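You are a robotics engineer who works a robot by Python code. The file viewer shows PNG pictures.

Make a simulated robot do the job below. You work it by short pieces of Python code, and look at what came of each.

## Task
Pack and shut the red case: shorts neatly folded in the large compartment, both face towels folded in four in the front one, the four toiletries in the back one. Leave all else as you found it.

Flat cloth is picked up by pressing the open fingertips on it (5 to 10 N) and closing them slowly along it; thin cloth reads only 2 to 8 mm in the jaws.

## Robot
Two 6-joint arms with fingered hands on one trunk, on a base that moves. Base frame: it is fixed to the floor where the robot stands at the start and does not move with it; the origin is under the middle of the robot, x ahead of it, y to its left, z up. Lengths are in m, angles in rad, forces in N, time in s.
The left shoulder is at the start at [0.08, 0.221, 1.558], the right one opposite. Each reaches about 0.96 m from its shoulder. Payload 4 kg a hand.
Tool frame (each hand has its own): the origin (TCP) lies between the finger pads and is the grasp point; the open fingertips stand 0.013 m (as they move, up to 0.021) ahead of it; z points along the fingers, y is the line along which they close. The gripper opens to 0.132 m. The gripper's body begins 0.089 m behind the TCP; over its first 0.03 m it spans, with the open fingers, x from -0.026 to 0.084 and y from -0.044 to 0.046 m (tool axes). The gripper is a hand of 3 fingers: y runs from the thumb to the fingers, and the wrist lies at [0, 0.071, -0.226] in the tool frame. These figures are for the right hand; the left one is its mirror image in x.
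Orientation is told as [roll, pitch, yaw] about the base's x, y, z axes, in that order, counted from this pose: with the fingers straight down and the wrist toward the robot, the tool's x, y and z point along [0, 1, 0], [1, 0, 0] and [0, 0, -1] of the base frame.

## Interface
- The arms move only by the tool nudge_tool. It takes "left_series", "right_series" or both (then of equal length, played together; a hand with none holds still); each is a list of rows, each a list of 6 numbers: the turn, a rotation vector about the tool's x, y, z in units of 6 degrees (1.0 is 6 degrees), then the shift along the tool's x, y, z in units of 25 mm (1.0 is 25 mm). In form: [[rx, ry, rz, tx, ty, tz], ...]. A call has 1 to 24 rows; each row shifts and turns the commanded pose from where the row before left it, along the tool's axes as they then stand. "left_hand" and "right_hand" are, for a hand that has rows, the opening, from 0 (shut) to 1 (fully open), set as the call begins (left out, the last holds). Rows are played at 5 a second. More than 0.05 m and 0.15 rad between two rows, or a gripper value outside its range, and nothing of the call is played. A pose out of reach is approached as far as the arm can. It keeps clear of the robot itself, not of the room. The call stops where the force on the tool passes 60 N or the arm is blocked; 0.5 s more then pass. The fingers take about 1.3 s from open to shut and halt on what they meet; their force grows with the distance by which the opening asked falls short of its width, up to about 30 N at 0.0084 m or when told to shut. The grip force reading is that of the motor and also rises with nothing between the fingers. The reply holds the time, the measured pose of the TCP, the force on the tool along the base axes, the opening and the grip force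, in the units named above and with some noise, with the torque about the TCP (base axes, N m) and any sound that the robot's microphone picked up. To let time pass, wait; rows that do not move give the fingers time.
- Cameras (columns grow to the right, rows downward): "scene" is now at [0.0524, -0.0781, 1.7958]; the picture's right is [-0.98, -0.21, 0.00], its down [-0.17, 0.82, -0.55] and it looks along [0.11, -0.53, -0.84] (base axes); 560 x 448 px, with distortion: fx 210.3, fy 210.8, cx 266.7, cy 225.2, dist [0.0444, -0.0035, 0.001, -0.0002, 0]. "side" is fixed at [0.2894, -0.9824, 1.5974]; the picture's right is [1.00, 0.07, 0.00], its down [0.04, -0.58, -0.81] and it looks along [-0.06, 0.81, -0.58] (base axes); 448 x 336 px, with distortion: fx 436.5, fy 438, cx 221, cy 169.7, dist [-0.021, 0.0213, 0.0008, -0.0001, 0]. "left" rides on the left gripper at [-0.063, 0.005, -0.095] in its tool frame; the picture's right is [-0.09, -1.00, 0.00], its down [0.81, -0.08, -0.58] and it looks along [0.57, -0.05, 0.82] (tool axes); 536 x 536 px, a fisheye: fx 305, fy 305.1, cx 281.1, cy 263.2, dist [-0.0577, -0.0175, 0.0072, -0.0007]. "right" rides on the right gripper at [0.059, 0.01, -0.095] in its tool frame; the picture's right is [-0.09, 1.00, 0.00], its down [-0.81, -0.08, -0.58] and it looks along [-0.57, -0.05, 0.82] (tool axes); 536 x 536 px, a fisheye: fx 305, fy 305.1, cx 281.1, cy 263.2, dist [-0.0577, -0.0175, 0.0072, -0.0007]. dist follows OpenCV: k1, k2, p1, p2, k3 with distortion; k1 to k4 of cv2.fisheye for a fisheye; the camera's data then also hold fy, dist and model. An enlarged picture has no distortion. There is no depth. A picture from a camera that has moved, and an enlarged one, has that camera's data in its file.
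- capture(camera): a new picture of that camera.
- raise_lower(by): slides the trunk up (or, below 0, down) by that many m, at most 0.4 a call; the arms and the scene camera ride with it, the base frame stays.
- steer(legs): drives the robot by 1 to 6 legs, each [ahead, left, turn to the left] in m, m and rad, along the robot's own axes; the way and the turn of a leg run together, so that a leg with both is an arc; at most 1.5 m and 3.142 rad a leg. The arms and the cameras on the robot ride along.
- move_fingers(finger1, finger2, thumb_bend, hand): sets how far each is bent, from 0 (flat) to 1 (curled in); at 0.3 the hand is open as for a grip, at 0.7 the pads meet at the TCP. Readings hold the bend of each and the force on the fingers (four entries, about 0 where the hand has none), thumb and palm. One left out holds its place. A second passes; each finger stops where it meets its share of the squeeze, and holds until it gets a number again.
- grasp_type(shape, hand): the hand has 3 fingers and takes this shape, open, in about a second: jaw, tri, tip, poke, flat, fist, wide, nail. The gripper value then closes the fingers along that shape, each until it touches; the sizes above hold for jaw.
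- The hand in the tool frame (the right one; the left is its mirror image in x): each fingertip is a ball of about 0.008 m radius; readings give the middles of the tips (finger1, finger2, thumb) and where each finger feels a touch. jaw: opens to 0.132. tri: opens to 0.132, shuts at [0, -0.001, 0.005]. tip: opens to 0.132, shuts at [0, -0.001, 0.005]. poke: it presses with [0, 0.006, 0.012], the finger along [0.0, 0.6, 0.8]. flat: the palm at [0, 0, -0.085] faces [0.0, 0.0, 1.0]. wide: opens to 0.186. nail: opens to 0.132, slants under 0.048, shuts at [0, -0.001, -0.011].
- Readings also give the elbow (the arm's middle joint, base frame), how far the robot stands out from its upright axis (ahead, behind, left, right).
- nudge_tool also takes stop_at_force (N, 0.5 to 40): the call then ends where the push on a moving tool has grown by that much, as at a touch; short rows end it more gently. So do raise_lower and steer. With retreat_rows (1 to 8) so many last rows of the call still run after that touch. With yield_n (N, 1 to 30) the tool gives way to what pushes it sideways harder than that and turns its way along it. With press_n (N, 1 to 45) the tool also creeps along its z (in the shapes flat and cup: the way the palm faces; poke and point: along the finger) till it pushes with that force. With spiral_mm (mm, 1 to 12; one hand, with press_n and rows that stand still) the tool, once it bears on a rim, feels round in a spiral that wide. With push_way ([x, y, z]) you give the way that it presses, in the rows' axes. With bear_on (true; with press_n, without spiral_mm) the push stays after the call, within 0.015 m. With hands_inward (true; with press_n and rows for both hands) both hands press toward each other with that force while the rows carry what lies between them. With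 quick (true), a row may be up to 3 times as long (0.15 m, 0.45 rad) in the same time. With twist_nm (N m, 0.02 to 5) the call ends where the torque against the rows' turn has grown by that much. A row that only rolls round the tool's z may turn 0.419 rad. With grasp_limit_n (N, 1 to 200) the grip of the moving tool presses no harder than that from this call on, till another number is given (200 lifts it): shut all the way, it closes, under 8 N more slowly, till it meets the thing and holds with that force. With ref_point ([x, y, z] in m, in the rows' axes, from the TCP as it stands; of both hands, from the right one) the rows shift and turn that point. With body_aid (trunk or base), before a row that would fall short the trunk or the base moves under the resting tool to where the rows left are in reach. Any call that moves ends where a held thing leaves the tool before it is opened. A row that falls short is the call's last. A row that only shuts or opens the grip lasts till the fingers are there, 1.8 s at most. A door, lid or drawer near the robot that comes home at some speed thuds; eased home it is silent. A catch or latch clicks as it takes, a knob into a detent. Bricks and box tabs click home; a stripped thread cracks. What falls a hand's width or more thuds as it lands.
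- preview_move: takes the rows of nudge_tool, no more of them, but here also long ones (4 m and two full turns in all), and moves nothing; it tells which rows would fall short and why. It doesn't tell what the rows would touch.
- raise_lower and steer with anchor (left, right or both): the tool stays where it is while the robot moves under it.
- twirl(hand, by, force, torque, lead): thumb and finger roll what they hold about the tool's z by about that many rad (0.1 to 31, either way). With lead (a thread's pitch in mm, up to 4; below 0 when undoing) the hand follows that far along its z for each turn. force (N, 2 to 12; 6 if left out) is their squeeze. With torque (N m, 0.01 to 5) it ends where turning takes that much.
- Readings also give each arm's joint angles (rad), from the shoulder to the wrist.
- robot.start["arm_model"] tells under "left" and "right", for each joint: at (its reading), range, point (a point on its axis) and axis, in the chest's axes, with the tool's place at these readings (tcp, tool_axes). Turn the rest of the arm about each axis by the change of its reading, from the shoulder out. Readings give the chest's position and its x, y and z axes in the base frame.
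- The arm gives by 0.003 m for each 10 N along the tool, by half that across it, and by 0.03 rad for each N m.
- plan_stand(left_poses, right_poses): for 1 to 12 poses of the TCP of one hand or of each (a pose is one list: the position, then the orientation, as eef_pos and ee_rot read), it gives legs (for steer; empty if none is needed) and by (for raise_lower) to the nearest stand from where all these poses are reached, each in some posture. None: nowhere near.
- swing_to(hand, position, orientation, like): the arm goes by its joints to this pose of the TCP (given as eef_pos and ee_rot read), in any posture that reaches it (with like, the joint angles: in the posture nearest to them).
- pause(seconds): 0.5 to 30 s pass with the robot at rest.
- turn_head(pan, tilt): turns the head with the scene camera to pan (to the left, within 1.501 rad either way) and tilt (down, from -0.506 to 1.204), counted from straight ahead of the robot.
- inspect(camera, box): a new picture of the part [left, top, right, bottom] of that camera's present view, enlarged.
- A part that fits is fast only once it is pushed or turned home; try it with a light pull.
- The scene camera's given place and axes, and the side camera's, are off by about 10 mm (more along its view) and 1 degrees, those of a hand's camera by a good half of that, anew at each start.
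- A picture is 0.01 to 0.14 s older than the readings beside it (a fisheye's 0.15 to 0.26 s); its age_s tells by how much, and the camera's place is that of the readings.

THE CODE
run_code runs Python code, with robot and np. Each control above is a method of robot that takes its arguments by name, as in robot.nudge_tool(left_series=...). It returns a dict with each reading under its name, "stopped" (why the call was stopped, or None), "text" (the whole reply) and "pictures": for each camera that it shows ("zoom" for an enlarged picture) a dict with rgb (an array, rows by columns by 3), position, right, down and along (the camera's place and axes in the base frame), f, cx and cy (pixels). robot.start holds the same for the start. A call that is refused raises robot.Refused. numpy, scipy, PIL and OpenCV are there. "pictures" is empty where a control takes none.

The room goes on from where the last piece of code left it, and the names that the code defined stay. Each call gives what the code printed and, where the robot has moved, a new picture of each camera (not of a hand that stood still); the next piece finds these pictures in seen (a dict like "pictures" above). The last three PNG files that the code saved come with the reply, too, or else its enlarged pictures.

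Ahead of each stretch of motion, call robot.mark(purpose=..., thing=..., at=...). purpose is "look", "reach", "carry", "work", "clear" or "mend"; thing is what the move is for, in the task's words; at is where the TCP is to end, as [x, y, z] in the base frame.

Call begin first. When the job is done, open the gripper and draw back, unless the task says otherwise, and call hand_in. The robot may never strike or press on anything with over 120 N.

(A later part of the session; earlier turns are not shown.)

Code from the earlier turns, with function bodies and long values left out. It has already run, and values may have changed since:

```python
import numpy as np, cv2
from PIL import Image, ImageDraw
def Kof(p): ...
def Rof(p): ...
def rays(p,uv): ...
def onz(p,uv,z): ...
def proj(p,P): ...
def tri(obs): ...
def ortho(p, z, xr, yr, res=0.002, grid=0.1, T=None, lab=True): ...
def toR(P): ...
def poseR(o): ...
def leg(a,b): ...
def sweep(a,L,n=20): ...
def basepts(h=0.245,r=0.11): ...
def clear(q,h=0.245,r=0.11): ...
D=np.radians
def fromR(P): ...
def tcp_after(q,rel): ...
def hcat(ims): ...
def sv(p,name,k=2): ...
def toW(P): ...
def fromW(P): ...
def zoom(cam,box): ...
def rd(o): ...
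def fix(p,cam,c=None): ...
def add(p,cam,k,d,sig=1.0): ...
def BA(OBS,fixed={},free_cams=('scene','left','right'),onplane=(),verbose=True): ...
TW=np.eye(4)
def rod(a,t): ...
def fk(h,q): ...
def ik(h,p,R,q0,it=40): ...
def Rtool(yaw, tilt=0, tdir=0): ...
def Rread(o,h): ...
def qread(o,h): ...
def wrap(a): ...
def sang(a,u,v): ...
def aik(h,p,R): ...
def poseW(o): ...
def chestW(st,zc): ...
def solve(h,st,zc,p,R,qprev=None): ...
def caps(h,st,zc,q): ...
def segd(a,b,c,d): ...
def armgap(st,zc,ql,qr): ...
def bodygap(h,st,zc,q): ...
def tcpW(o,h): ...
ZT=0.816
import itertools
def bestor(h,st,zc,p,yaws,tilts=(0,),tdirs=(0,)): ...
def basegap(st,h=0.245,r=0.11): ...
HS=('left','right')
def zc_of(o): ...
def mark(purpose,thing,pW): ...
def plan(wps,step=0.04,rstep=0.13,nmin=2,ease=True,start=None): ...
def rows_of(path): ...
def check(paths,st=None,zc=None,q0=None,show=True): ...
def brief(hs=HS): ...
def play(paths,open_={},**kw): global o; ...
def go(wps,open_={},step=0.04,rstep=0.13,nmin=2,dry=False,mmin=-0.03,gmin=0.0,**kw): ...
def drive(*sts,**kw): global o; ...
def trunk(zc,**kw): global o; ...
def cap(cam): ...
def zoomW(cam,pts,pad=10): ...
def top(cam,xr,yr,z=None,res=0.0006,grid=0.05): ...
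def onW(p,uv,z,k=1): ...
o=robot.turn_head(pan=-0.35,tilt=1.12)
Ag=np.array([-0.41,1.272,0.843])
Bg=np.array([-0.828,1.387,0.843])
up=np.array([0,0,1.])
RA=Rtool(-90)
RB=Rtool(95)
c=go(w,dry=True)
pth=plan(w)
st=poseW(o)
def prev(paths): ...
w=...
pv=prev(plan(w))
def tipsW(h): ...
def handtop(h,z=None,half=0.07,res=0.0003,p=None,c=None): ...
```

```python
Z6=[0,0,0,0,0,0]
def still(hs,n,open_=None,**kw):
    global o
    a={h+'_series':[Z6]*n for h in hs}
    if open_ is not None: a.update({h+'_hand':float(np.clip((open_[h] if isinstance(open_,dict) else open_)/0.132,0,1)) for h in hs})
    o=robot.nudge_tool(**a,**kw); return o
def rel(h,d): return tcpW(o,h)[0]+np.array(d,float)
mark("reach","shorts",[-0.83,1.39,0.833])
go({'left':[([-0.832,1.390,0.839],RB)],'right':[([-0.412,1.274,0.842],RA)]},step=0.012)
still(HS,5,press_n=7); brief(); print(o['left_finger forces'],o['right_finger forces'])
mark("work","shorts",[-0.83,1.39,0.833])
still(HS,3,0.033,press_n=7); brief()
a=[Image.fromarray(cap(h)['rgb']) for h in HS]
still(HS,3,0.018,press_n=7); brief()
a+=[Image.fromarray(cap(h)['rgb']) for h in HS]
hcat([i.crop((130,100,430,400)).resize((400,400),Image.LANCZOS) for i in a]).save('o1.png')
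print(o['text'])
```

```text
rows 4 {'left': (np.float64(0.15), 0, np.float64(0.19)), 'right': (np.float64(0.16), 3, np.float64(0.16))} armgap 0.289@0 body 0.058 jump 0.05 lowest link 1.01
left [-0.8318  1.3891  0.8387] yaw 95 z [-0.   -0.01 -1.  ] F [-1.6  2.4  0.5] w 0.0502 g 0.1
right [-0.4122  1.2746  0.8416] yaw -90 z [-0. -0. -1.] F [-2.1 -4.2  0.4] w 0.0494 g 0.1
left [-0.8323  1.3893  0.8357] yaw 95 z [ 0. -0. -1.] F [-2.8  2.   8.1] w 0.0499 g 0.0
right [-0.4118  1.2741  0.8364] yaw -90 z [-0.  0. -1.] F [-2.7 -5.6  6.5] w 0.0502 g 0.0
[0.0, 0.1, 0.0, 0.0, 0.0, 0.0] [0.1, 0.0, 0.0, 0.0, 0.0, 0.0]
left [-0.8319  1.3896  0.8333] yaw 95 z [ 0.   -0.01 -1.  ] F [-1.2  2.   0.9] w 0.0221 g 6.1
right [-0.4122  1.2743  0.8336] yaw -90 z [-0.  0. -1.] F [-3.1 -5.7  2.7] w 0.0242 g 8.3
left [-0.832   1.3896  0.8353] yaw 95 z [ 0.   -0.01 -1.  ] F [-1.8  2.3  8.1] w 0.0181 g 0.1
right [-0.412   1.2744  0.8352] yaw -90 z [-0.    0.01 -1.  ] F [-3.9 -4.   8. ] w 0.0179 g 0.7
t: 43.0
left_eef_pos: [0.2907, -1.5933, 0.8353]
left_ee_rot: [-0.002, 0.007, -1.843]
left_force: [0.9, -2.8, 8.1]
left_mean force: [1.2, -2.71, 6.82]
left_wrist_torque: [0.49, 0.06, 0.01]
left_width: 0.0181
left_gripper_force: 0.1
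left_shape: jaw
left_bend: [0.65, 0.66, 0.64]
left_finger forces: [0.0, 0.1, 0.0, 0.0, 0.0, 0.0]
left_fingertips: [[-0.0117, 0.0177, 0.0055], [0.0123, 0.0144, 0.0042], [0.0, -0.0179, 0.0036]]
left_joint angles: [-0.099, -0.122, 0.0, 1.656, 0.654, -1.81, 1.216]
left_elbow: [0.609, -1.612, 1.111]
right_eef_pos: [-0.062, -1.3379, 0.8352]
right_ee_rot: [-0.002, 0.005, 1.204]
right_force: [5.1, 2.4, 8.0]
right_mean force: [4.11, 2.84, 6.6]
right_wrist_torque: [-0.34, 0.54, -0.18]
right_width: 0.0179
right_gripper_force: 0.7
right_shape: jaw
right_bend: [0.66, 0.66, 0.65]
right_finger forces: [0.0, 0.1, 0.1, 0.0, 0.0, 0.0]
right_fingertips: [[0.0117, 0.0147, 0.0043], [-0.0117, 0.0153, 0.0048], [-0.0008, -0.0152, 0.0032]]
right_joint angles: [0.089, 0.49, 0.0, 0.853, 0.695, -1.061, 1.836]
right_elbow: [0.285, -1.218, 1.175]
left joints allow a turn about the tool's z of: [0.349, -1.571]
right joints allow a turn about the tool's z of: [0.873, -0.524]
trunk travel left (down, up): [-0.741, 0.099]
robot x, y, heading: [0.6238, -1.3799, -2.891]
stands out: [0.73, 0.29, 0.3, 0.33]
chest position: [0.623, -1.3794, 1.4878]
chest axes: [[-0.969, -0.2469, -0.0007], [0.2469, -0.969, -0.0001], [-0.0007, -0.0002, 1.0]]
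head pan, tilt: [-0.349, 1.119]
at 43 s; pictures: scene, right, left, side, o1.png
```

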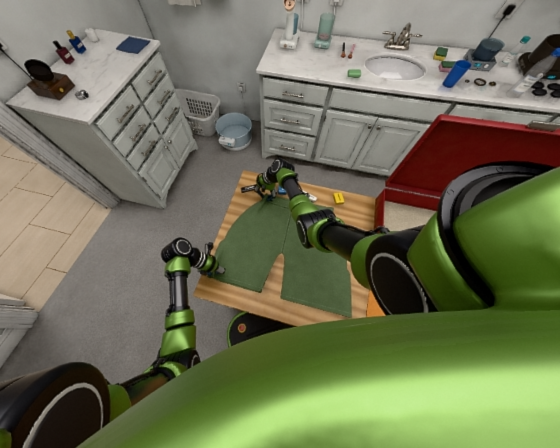

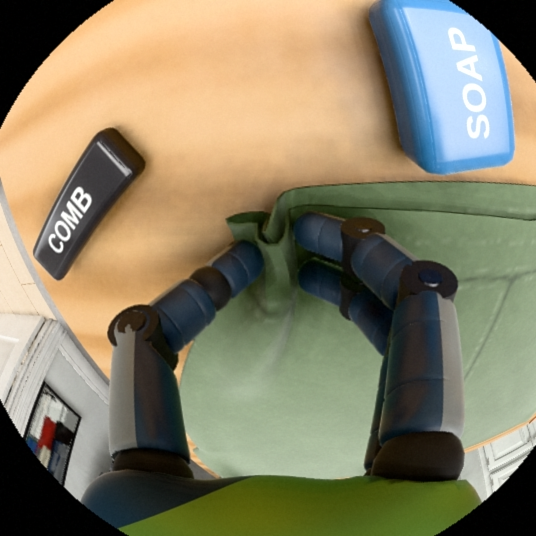

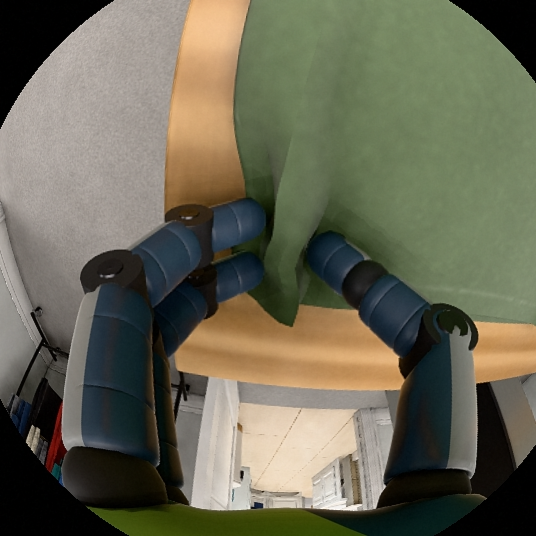

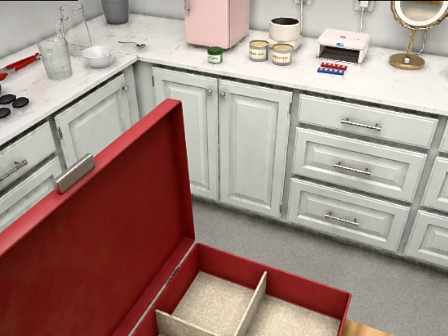

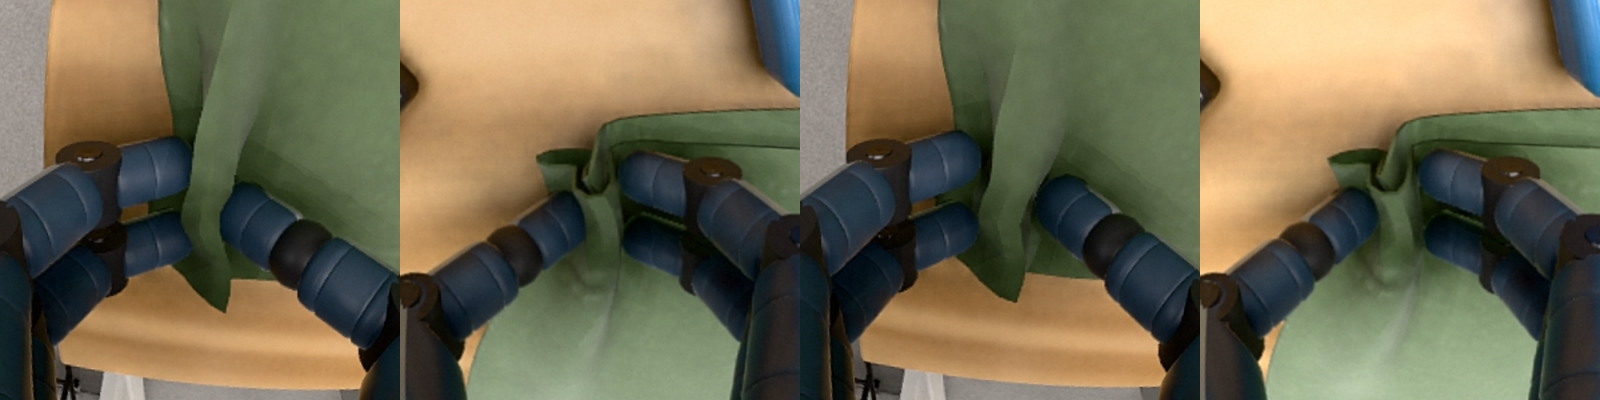

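```python
still(HS,3,0.0,press_n=6); brief()
print(o['left_finger forces'],o['right_finger forces'])
pa=tcpW(o,'right')[0]; pb=tcpW(o,'left')[0]
w={'left':[(pb+[0,-0.012,0.04],RB)],'right':[(pa+[0,-0.012,0.035],RA)]}
go(w,step=0.015)
```

```text
left [-0.8317  1.3897  0.836 ] yaw 95 z [ 0. -0. -1.] F [-0.8  4.3  6.2] w 0.0022 g 27.3
right [-0.412   1.2737  0.8339] yaw -90 z [-0.  0. -1.] F [-3.3 -6.   5.3] w 0.015 g 30.0
[0.0, 0.0, 0.0, 0.0, 0.0, 0.0] [0.0, 0.1, 0.0, 0.0, 0.1, 0.0]
rows 5 {'left': (np.float64(0.13), 4, np.float64(0.13)), 'right': (np.float64(0.15), 0, np.float64(0.26))} armgap 0.281@4 body 0.058 jump 0.06 lowest link 1.01
left [-0.832   1.3772  0.8739] yaw 95 z [-0.  0. -1.] F [-1.1  2.8 -0.1] w 0.003 g 30.3
right [-0.4125  1.2621  0.8663] yaw -90 z [ 0.   -0.01 -1.  ] F [-3.4 -4.4 -0.8] w 0.0144 g 29.9
at 46 s; pictures: scene, right, left, side
```

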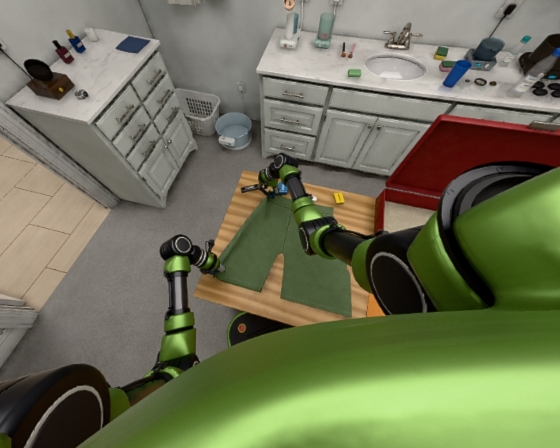

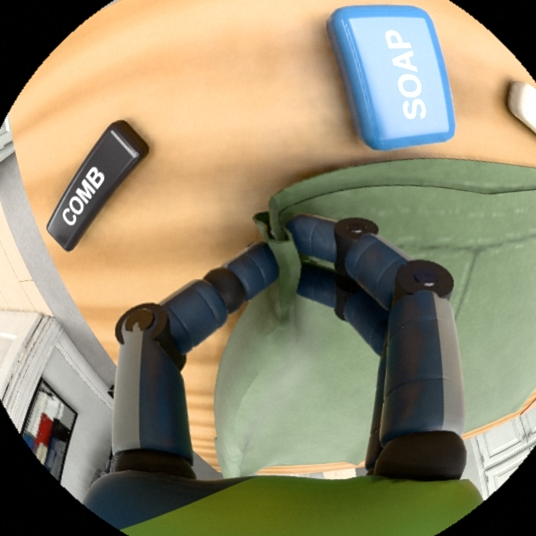

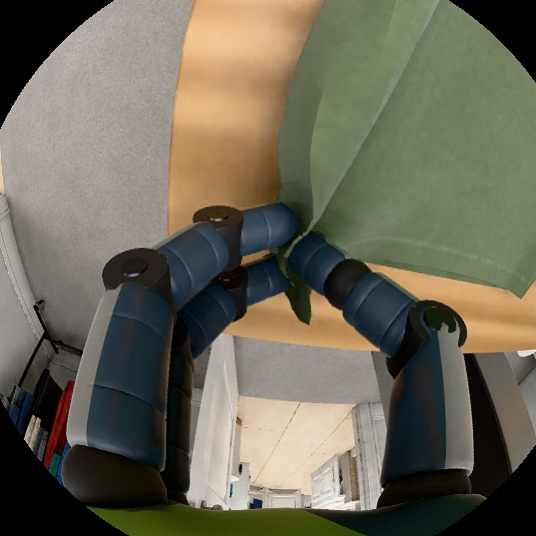

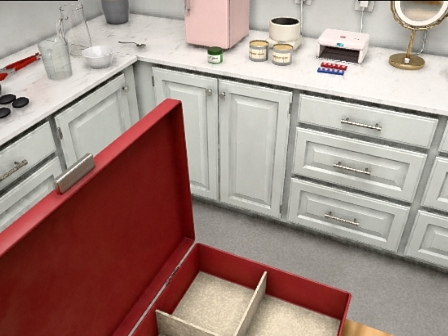

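```python
im,p=top('scene',(-0.95,-0.28),(0.72,1.46),res=0.0008); im.save('o1.png')
```

```text
at 47 s; pictures: o1.png
```

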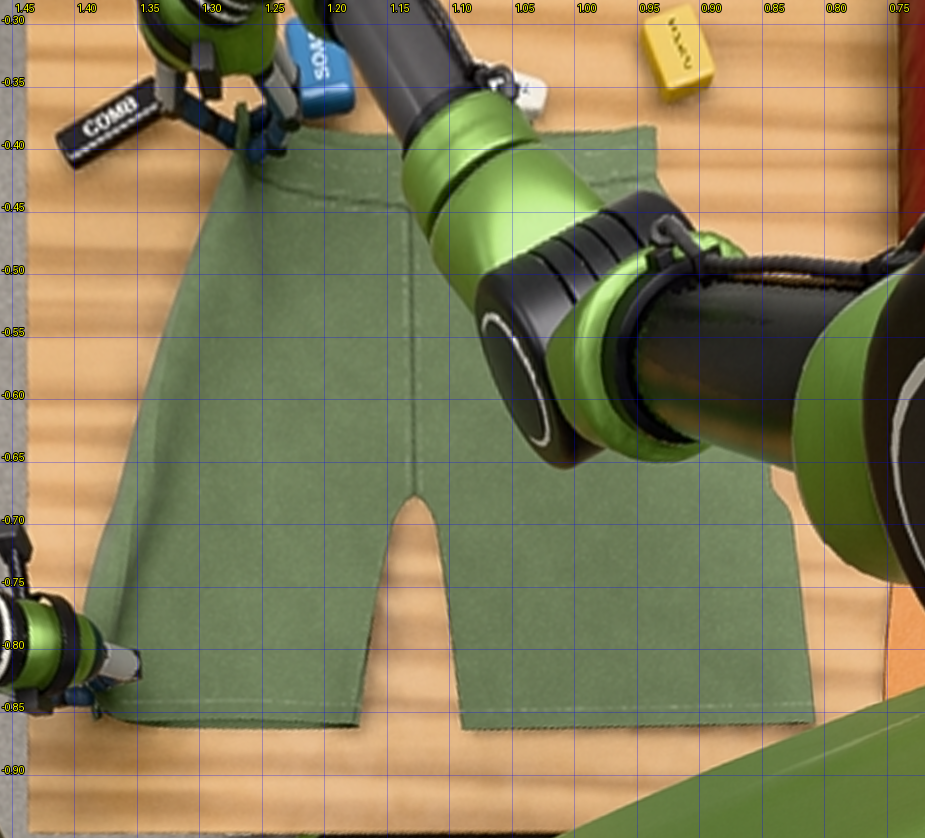

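```python
st1=poseW(o); Bp=np.array([-0.832,1.135,1.062]); Ap=np.array([-0.412,1.137,0.952])
B1=np.array([-0.83,0.882,0.848]); A1=np.array([-0.412,1.005,0.85])
res=[]
for st2 in ([-1.03,0.88,20],[-1.06,0.86,25],[-1.03,0.84,15],[-1.0,0.86,10],[-1.06,0.9,30],[-1.0,0.9,15],[-1.06,0.92,20]):
  for zc2 in (1.52,1.55,1.58):
    s2=np.array([st2[0],st2[1],D(st2[2])])
    qa,mA=solve('right',s2,zc2,A1,RA); qb,mB=solve('left',s2,zc2,B1,Rtool(90)); g=armgap(s2,zc2,qb,qa)
    if min(mA,mB)<0.03: continue
    S=sweep(st1,leg(st1,s2),4); best=None
    for yw,t,td in itertools.product((90,110),(0,15,30),(-60,-30,0,30)):
        R=Rtool(yw,t,td); m=solve('left',st1,1.488,Bp,R)[1]
        for s in S:
            if m<0: break
            q,mm=solve('left',s,zc2,Bp,R); m=min(m,mm,5*bodygap('left',s,zc2,q))
        if best is None or m>best[0]: best=(round(float(m),2),yw,t,td)
    print(st2,zc2,'A1 %.2f B1 %.2f gap %.3f body %.3f'%(mA,mB,g,bodygap('left',s2,zc2,qb)),best)
```

```text
[-1.03, 0.88, 20] 1.52 A1 0.13 B1 0.80 gap 0.135 body 0.082 (0.01, 90, 15, 30)
[-1.06, 0.86, 25] 1.52 A1 0.07 B1 0.84 gap 0.145 body 0.072 (0.07, 110, 15, 30)
[-1.0, 0.86, 10] 1.52 A1 0.03 B1 0.67 gap 0.168 body 0.102 (-0.02, 90, 15, -30)
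[-1.06, 0.9, 30] 1.52 A1 0.20 B1 0.76 gap 0.103 body 0.062 (0.14, 110, 15, -30)
[-1.06, 0.9, 30] 1.55 A1 0.10 B1 0.68 gap 0.131 body 0.060 (0.17, 90, 15, 30)
[-1.0, 0.9, 15] 1.52 A1 0.19 B1 0.73 gap 0.128 body 0.092 (-0.01, 90, 15, 0)
[-1.0, 0.9, 15] 1.55 A1 0.09 B1 0.73 gap 0.153 body 0.089 (0.0, 90, 30, 30)
[-1.06, 0.92, 20] 1.52 A1 0.08 B1 0.80 gap 0.119 body 0.068 (0.11, 110, 0, -60)
at 47 s; pictures: none, as the robot has not moved
```

```python
def arcB(a,r=0.238): return np.array([-0.832,1.127+r*np.cos(D(a)),0.834+r*np.sin(D(a))])
def arcA(a,r=0.122): return np.array([-0.412,1.131+r*np.cos(D(a)),0.836+r*np.sin(D(a))])
for ang in (105,120,135):
  Bp=arcB(ang); Ap=arcA(ang)
  for st2,zc2 in (([-1.0,0.92,15],1.54),([-1.02,0.92,18],1.54),([-1.0,0.95,15],1.54)):
    s2=np.array([st2[0],st2[1],D(st2[2])]); S=sweep(st1,leg(st1,s2),4); out=[]
    for yw,t,td in itertools.product((90,110),(0,15,30),(-90,-60,-30,0,30)):
        R=Rtool(yw,t,td); m=1; g=1
        for s,z in [(st1,1.488)]+[(s,zc2) for s in S]:
            q,mm=solve('left',s,z,Bp,R); qa,ma=solve('right',s,z,Ap,RA); m=min(m,mm,ma); g=min(g,armgap(s,z,q,qa),bodygap('left',s,z,q))
        out.append((round(float(min(m,5*g)),2),round(float(m),2),round(float(g),3),yw,t,td))
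    print(ang,st2,sorted(out,reverse=True)[:3])
for yw,t,td in ((95,0,0),(100,15,0),(105,15,-30),(110,20,0),(110,30,0)):
    print(yw,t,td,[round(float(solve('left',st1,1.488,arcB(a),Rtool(yw,t,td))[1]),2) for a in range(15,140,15)])
```

```text
105 [-1.0, 0.92, 15] [(0.08, 0.08, 0.03, 90, 15, -90), (0.08, 0.08, 0.027, 110, 15, -90), (0.07, 0.07, 0.028, 90, 15, -60)]
105 [-1.02, 0.92, 18] [(0.13, 0.13, 0.042, 110, 15, -90), (0.11, 0.11, 0.045, 90, 15, -60), (0.09, 0.09, 0.042, 90, 15, -90)]
105 [-1.0, 0.95, 15] [(0.11, 0.11, 0.042, 90, 15, -90), (0.1, 0.1, 0.048, 110, 30, -30), (0.08, 0.08, 0.034, 90, 30, -30)]
120 [-1.0, 0.92, 15] [(0.17, 0.22, 0.034, 90, 30, -60), (0.17, 0.17, 0.039, 110, 30, -30), (0.16, 0.21, 0.033, 110, 30, -60)]
120 [-1.02, 0.92, 18] [(0.19, 0.25, 0.038, 90, 30, -60), (0.19, 0.24, 0.038, 110, 30, -60), (0.19, 0.19, 0.039, 110, 30, -30)]
120 [-1.0, 0.95, 15] [(0.19, 0.22, 0.038, 110, 30, -60), (0.19, 0.22, 0.038, 90, 30, -60), (0.14, 0.16, 0.029, 90, 30, -30)]
135 [-1.0, 0.92, 15] [(0.1, 0.11, 0.02, 110, 30, -30), (0.08, 0.32, 0.016, 110, 30, -60), (0.04, 0.1, 0.008, 110, 30, 0)]
135 [-1.02, 0.92, 18] [(0.1, 0.29, 0.02, 110, 30, -30), (0.08, 0.29, 0.016, 110, 30, -60), (0.04, 0.06, 0.008, 110, 30, 0)]
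135 [-1.0, 0.95, 15] [(0.08, 0.35, 0.016, 110, 30, -60), (0.04, 0.11, 0.008, 110, 30, 0), (0.02, 0.35, 0.004, 90, 30, -60)]
95 0 0 [0.12, 0.04, 0.01, 0.02, 0.07, 0.16, 0.26, 0.39, 0.51]
100 15 0 [0.33, 0.28, 0.26, 0.15, 0.1, 0.13, 0.22, 0.37, 0.39]
105 15 -30 [0.27, 0.23, 0.24, 0.19, 0.12, 0.13, 0.21, 0.34, 0.44]
110 20 0 [0.49, 0.38, 0.23, 0.11, 0.07, 0.09, 0.19, 0.34, 0.26]
110 30 0 [0.56, 0.39, 0.22, 0.1, 0.05, 0.08, 0.18, 0.32, 0.2]
at 47 s; pictures: none, as the robot has not moved
```

```python
RBm=Rtool(100,18,-50); RAm=Rtool(-90,12,90)
w={'left':[(arcB(30,0.243),Rtool(98,12,-10)),(arcB(55),Rtool(100,16,-20)),(arcB(85),Rtool(100,17,-40)),(arcB(113),RBm)],
   'right':[(arcA(32,0.127),RA),(arcA(56),Rtool(-90,4,90)),(arcA(85),Rtool(-90,8,90)),(arcA(112),RAm)]}
print(prev(plan(w,0.028)))
mark("work","shorts",arcB(113))
go(w,step=0.028)
im,p=top('scene',(-0.95,-0.28),(0.72,1.46),res=0.0008); im.save('o1.png')
```

```text
['every row is in reach']
rows 17 {'left': (np.float64(0.13), 0, np.float64(0.29)), 'right': (np.float64(0.27), 0, np.float64(0.38))} armgap 0.034@16 body 0.059 jump 0.10 lowest link 1.03
left [-0.8327  1.0335  1.0524] yaw 99 z [ 0.2  -0.24 -0.95] F [-0.3  4.8  0.4] w 0.0029 g 29.6
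right [-0.4116  1.0843  0.9489] yaw -90 z [-0.    0.21 -0.98] F [-3.3 -4.1 -0.3] w 0.0141 g 30.1
at 52 s; pictures: scene, right, left, side, o1.png
```

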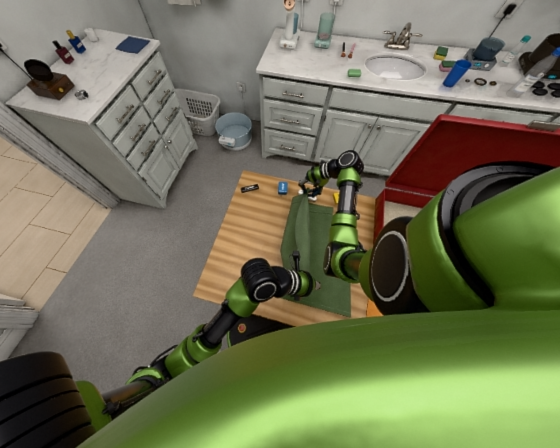

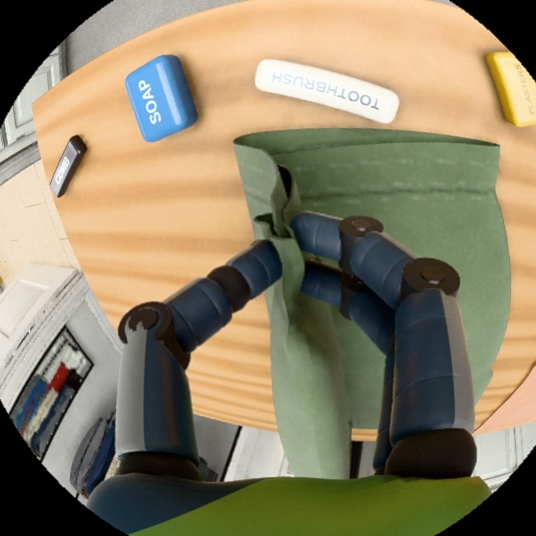

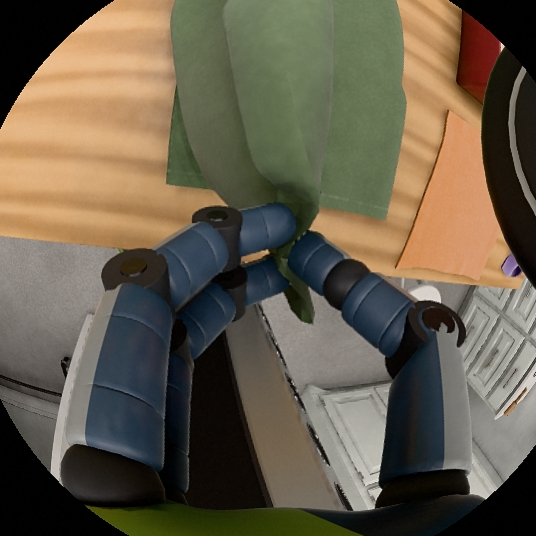

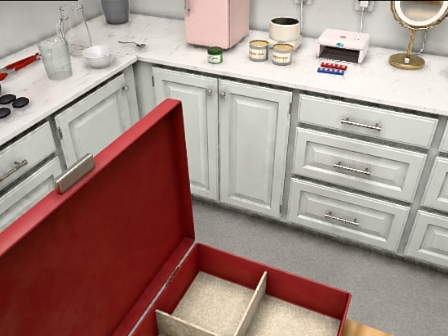

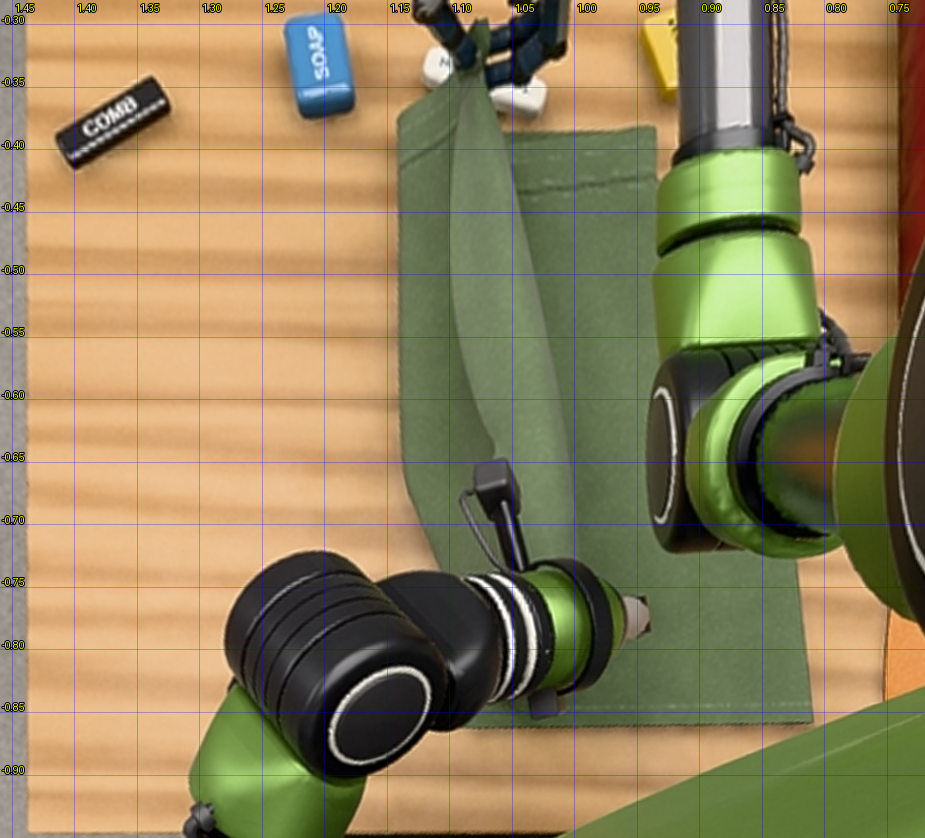

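```python
ST2=np.array([-1.015,0.93,D(17)])
mark("work","shorts",arcB(113))
drive(ST2,anchor='both'); brief()
trunk(1.54,anchor='both'); brief()
im,p=top('scene',(-0.95,-0.28),(0.72,1.46),res=0.0008); im.save('o1.png')
```

```text
base clearance 0.057
stand [-1.0284  0.9773] 22.7 None
cut short: leg 1
left [-0.8338  1.0334  1.0529] yaw 98 z [ 0.2  -0.24 -0.95] F [0.2 4.7 0.9] w 0.0029 g 29.8
right [-0.4122  1.0832  0.9488] yaw -90 z [-0.    0.21 -0.98] F [-3.3 -4.  -0.8] w 0.0139 g 30.3
chest 1.54 None
left [-0.8338  1.0341  1.0518] yaw 98 z [ 0.2  -0.24 -0.95] F [-0.   5.1  0.6] w 0.0029 g 30.2
right [-0.4125  1.0833  0.948 ] yaw -90 z [-0.    0.21 -0.98] F [-3.5 -4.2 -0.4] w 0.0138 g 29.5
at 57 s; pictures: scene, side, o1.png
```

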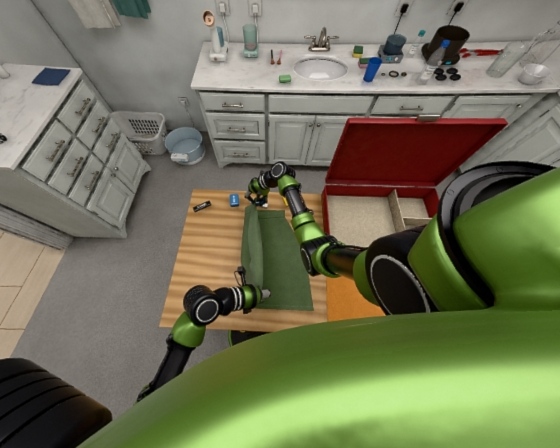

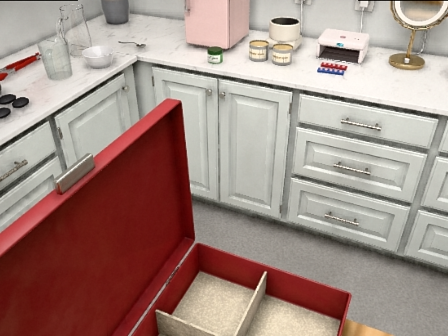

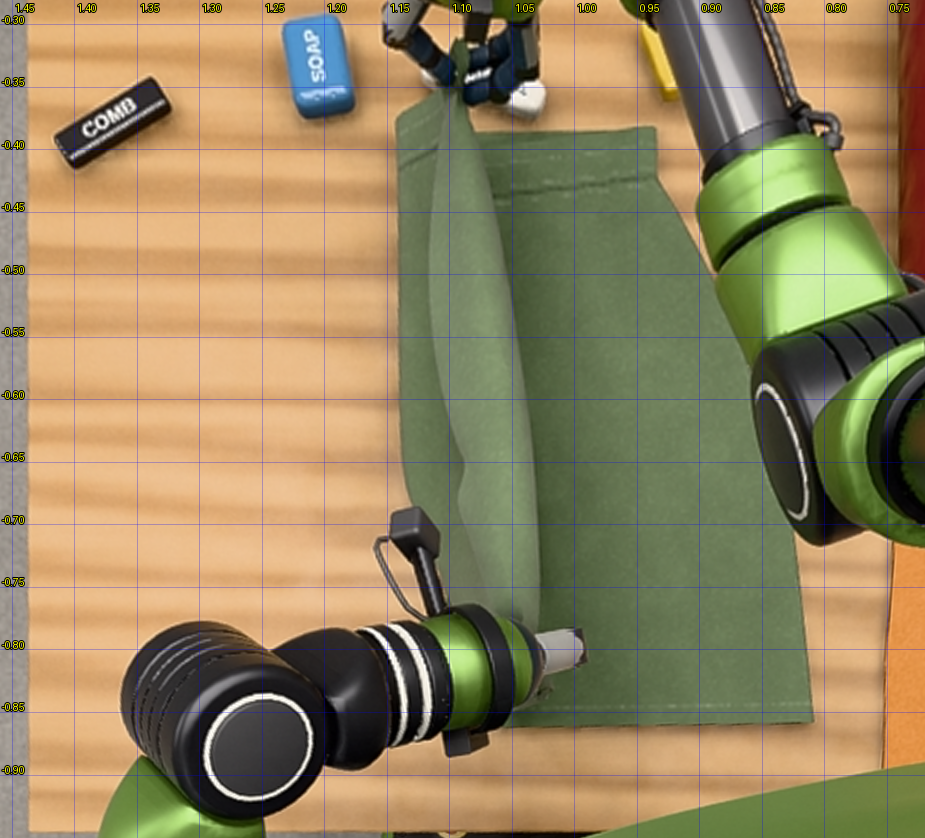

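```python
print([l for l in o['text'].split('\n') if 'allow' in l or 'joint angles' in l])
for tb in (0,10,20):
    print(tb,[ (round(float(solve('left',poseW(o),1.54,p,Rtool(90,tb,90))[1]),2)) for p in (arcB(140),arcB(160),B1)])
RB1=Rtool(90,0,90); RA1=Rtool(-90,22,90)
w={'left':[(arcB(138,0.240),Rtool(95,14,-50)),(arcB(160,0.243),Rtool(92,6,-50)),([-0.83,0.882,0.856],RB1)],
   'right':[(arcA(137,0.124),Rtool(-90,17,90)),(arcA(157,0.126),Rtool(-90,20,90)),([-0.412,1.003,0.857],RA1)]}
print(prev(plan(w,0.028))); c=go(w,step=0.028,dry=True); print(np.round(c['G'],3))
a=[Image.fromarray(cap(h)['rgb']) for h in HS]; hcat(a).save('o1.png')
```

```text
['left_joint angles: [-0.761, -0.606, 0.0, 2.396, 0.789, -1.185, 1.969]', 'right_joint angles: [0.054, 0.279, 0.0, 1.299, 0.881, -1.302, 1.794]']
0 [0.5, 0.62, 0.58]
10 [0.55, 0.54, 0.51]
20 [0.43, 0.45, 0.45]
['every row is in reach']
rows 11 {'left': (np.float64(0.2), 0, np.float64(0.58)), 'right': (np.float64(0.16), 10, np.float64(0.16))} armgap 0.075@5 body 0.058 jump 0.11 lowest link 0.99
[0.126 0.11  0.095 0.084 0.077 0.075 0.079 0.085 0.09  0.094 0.098]
at 57 s; pictures: scene, side, o1.png
```

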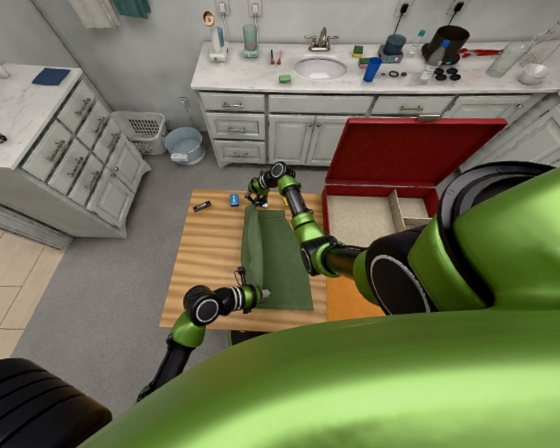

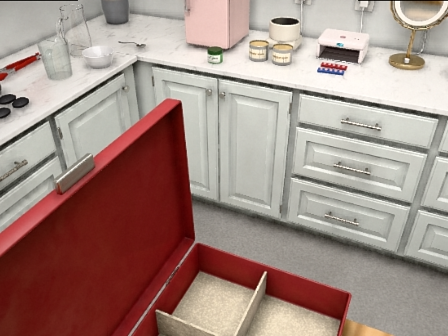

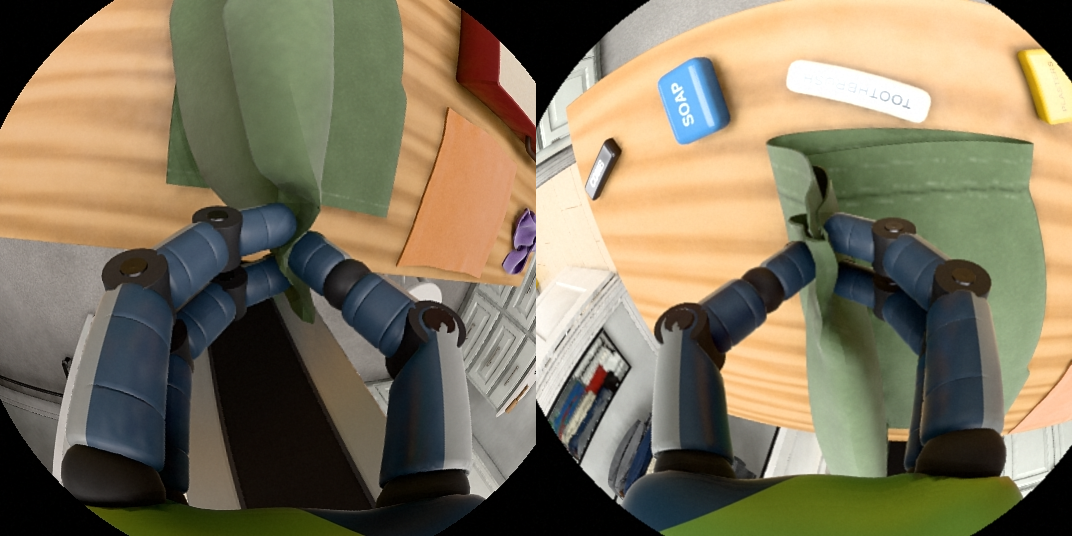

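```python
w['left'][-1]=([-0.83,0.884,0.856],Rtool(90,8,90))
mark("work","shorts",[-0.83,0.884,0.856])
go(w,step=0.028)
im,p=top('scene',(-0.95,-0.28),(0.72,1.3),res=0.0008); im.save('o1.png')
```

```text
rows 11 {'left': (np.float64(0.2), 0, np.float64(0.53)), 'right': (np.float64(0.16), 10, np.float64(0.16))} armgap 0.074@5 body 0.051 jump 0.12 lowest link 0.99
left [-0.8295  0.8823  0.8567] yaw 90 z [ 0.    0.14 -0.99] F [-0.4  3.1  1.5] w 0.003 g 29.7
right [-0.4114  1.0021  0.858 ] yaw -90 z [-0.    0.37 -0.93] F [-3.3 -3.6 -1.2] w 0.0138 g 30.1
at 59 s; pictures: scene, right, left, side, o1.png
```

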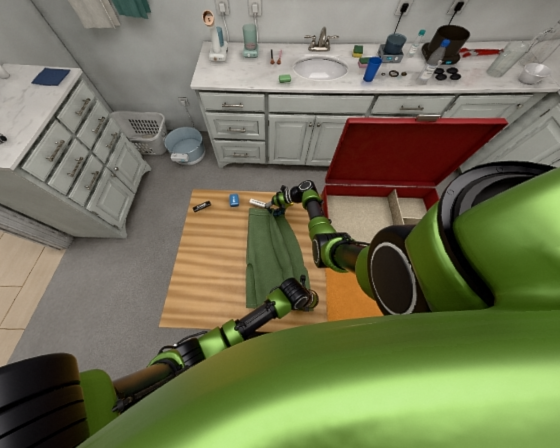

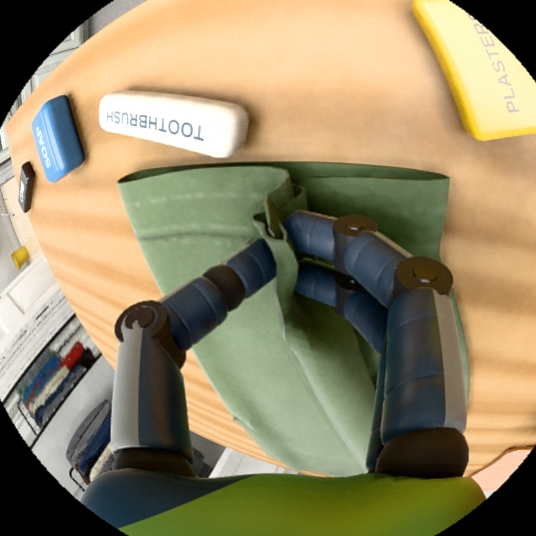

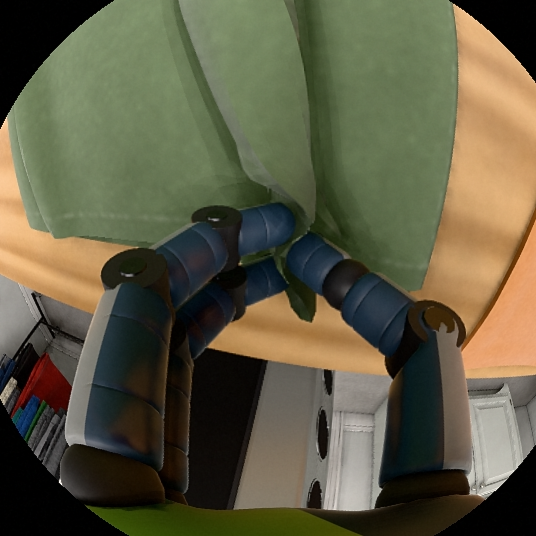

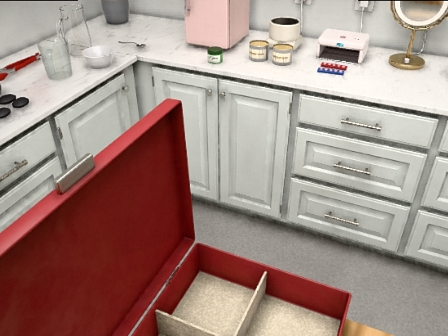

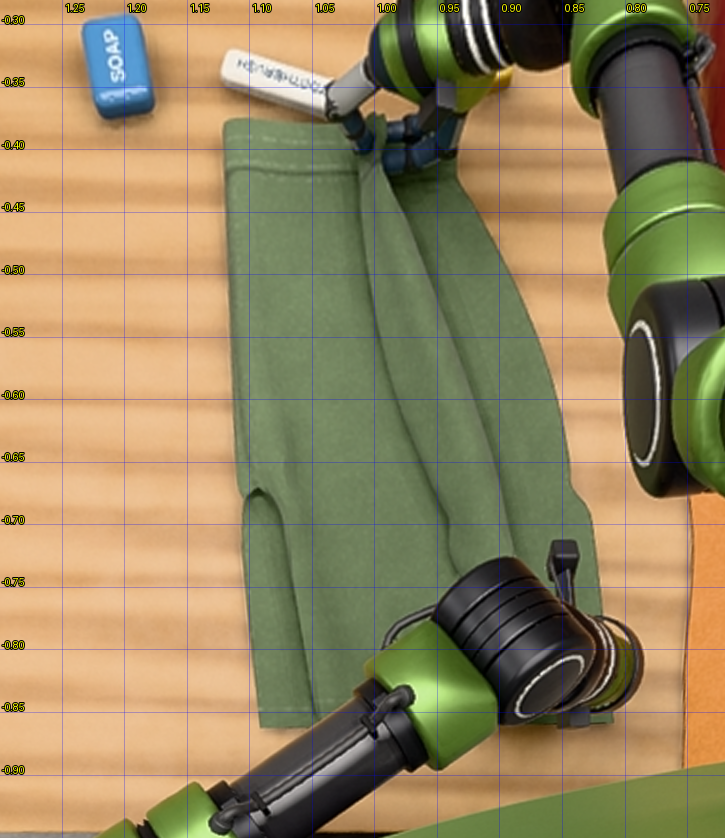

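```python
mark("work","shorts",rel('left',[0,-0.025,-0.008]))
go({'left':[(rel('left',[0,-0.025,-0.008]),Rtool(90,3,90))],'right':[(rel('right',[0,-0.02,-0.004]),Rtool(-90,10,90))]},{'left':0.05,'right':0.05},step=0.01)
im,p=top('scene',(-0.95,-0.28),(0.72,1.3),res=0.0008); im.save('o1.png')
```

```text
rows 5 {'left': (np.float64(0.52), 4, np.float64(0.52)), 'right': (np.float64(0.18), 0, np.float64(0.24))} armgap 0.067@4 body 0.048 jump 0.06 lowest link 0.99
left [-0.8294  0.8574  0.8489] yaw 90 z [-0.    0.06 -1.  ] F [-1.   3.9  0.2] w 0.0514 g 0.0
right [-0.4117  0.9824  0.8534] yaw -90 z [ 0.    0.18 -0.98] F [-2.5 -3.4 -0.4] w 0.0502 g 0.1
at 61 s; pictures: scene, right, left, side, o1.png
```

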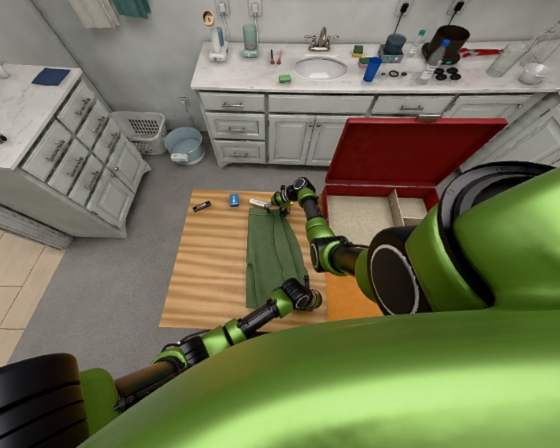

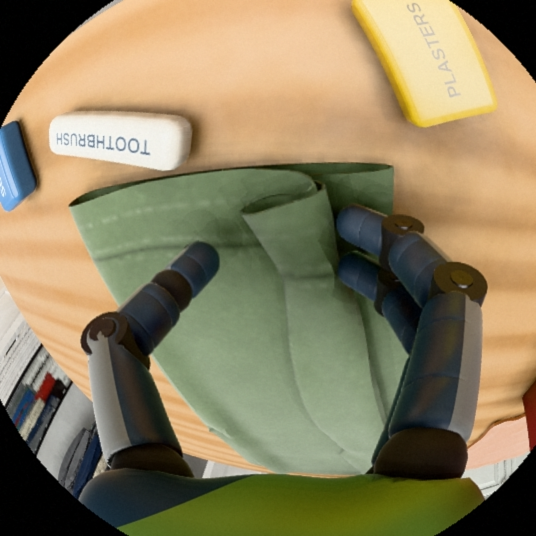

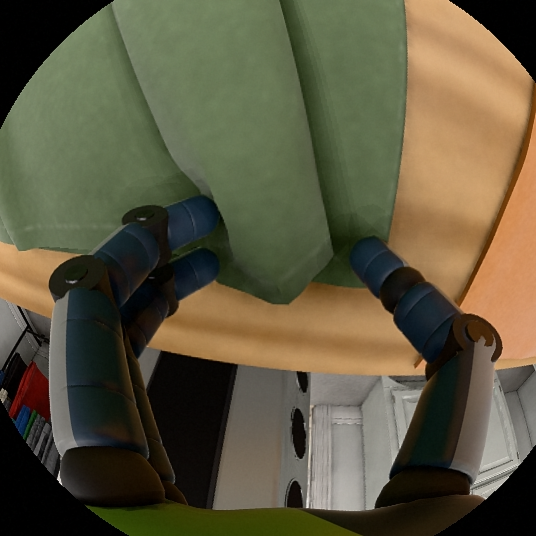

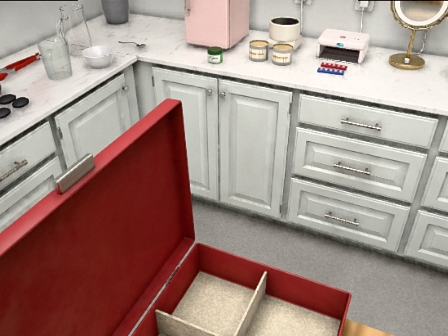

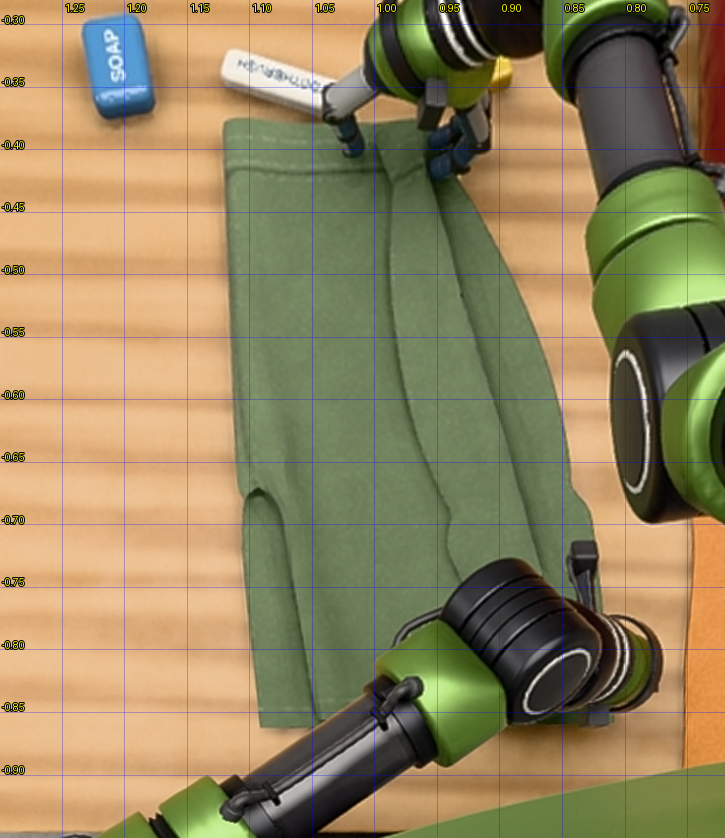

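```python
w={'left':[([-0.829,0.848,0.845],Rtool(90)),([-0.829,0.812,0.846],Rtool(90))],'right':[([-0.412,0.972,0.847],RA),([-0.412,0.932,0.848],RA)]}
mark("work","shorts",[-0.829,0.77,0.846])
go(w,step=0.015)
im,p=top('scene',(-0.95,-0.28),(0.72,1.3),res=0.0008); im.save('o1.png')
```

```text
rows 6 {'left': (np.float64(0.47), 5, np.float64(0.47)), 'right': (np.float64(0.24), 0, np.float64(0.28))} armgap 0.052@5 body 0.038 jump 0.10 lowest link 1.02
left [-0.8294  0.8122  0.8464] yaw 90 z [ 0. -0. -1.] F [-0.8  3.8  0.2] w 0.0514 g 0.1
right [-0.4116  0.9326  0.8485] yaw -90 z [-0.  0. -1.] F [-3.  -3.5  0.5] w 0.0502 g 0.0
at 62 s; pictures: scene, right, left, side, o1.png
```

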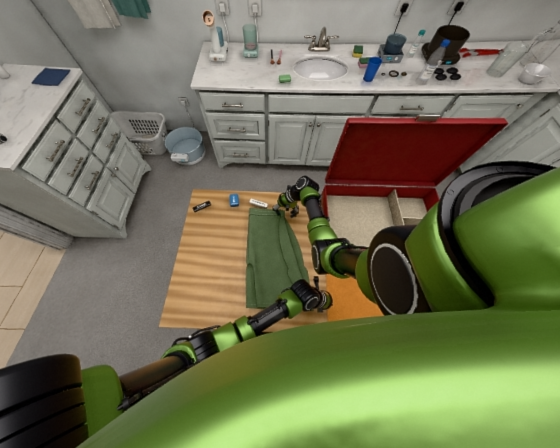

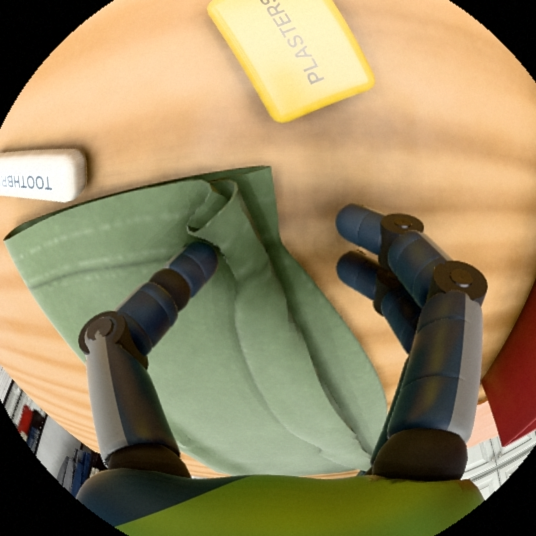

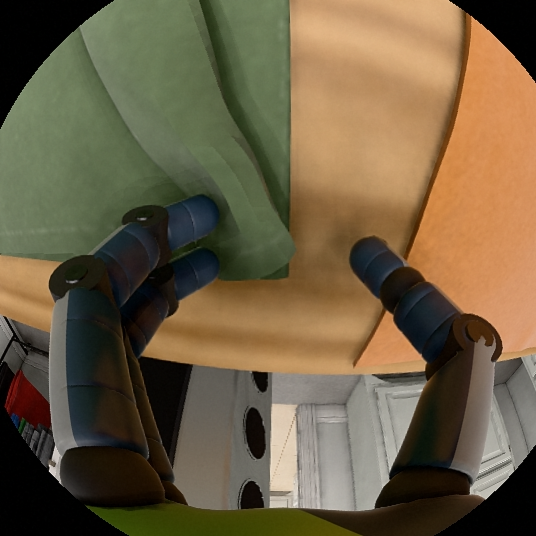

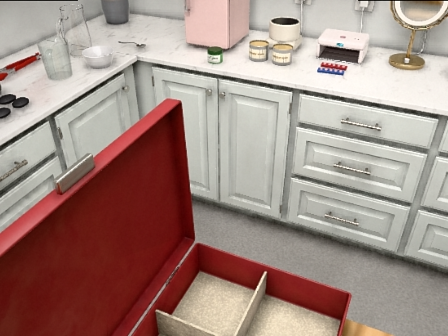

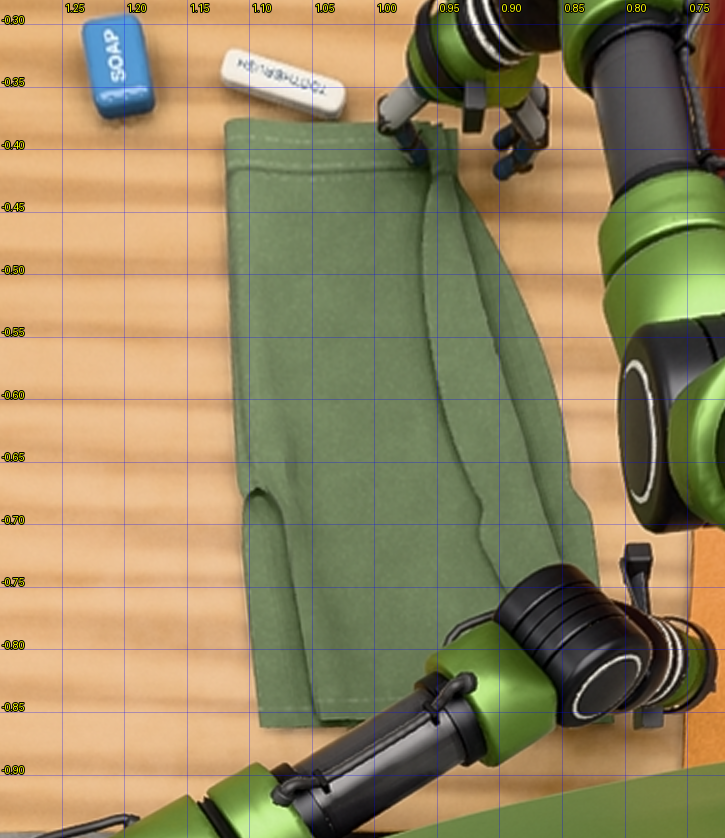

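```python
w={'left':[([-0.829,0.752,0.845],Rtool(90))],'right':[([-0.412,0.872,0.846],RA)]}
go(w,step=0.018)
im,p=top('scene',(-0.95,-0.28),(0.72,1.3),res=0.0008); im.save('o1.png')
```

```text
rows 5 {'left': (np.float64(0.34), 4, np.float64(0.34)), 'right': (np.float64(0.28), 0, np.float64(0.29))} armgap 0.039@4 body 0.023 jump 0.06 lowest link 1.02
left [-0.8288  0.7517  0.845 ] yaw 90 z [ 0. -0. -1.] F [-1.   3.8  0.3] w 0.0514 g 0.2
right [-0.4117  0.872   0.8457] yaw -90 z [-0.  0. -1.] F [-3.1 -3.5 -0.6] w 0.0502 g 0.0
at 64 s; pictures: scene, right, left, side, o1.png
```

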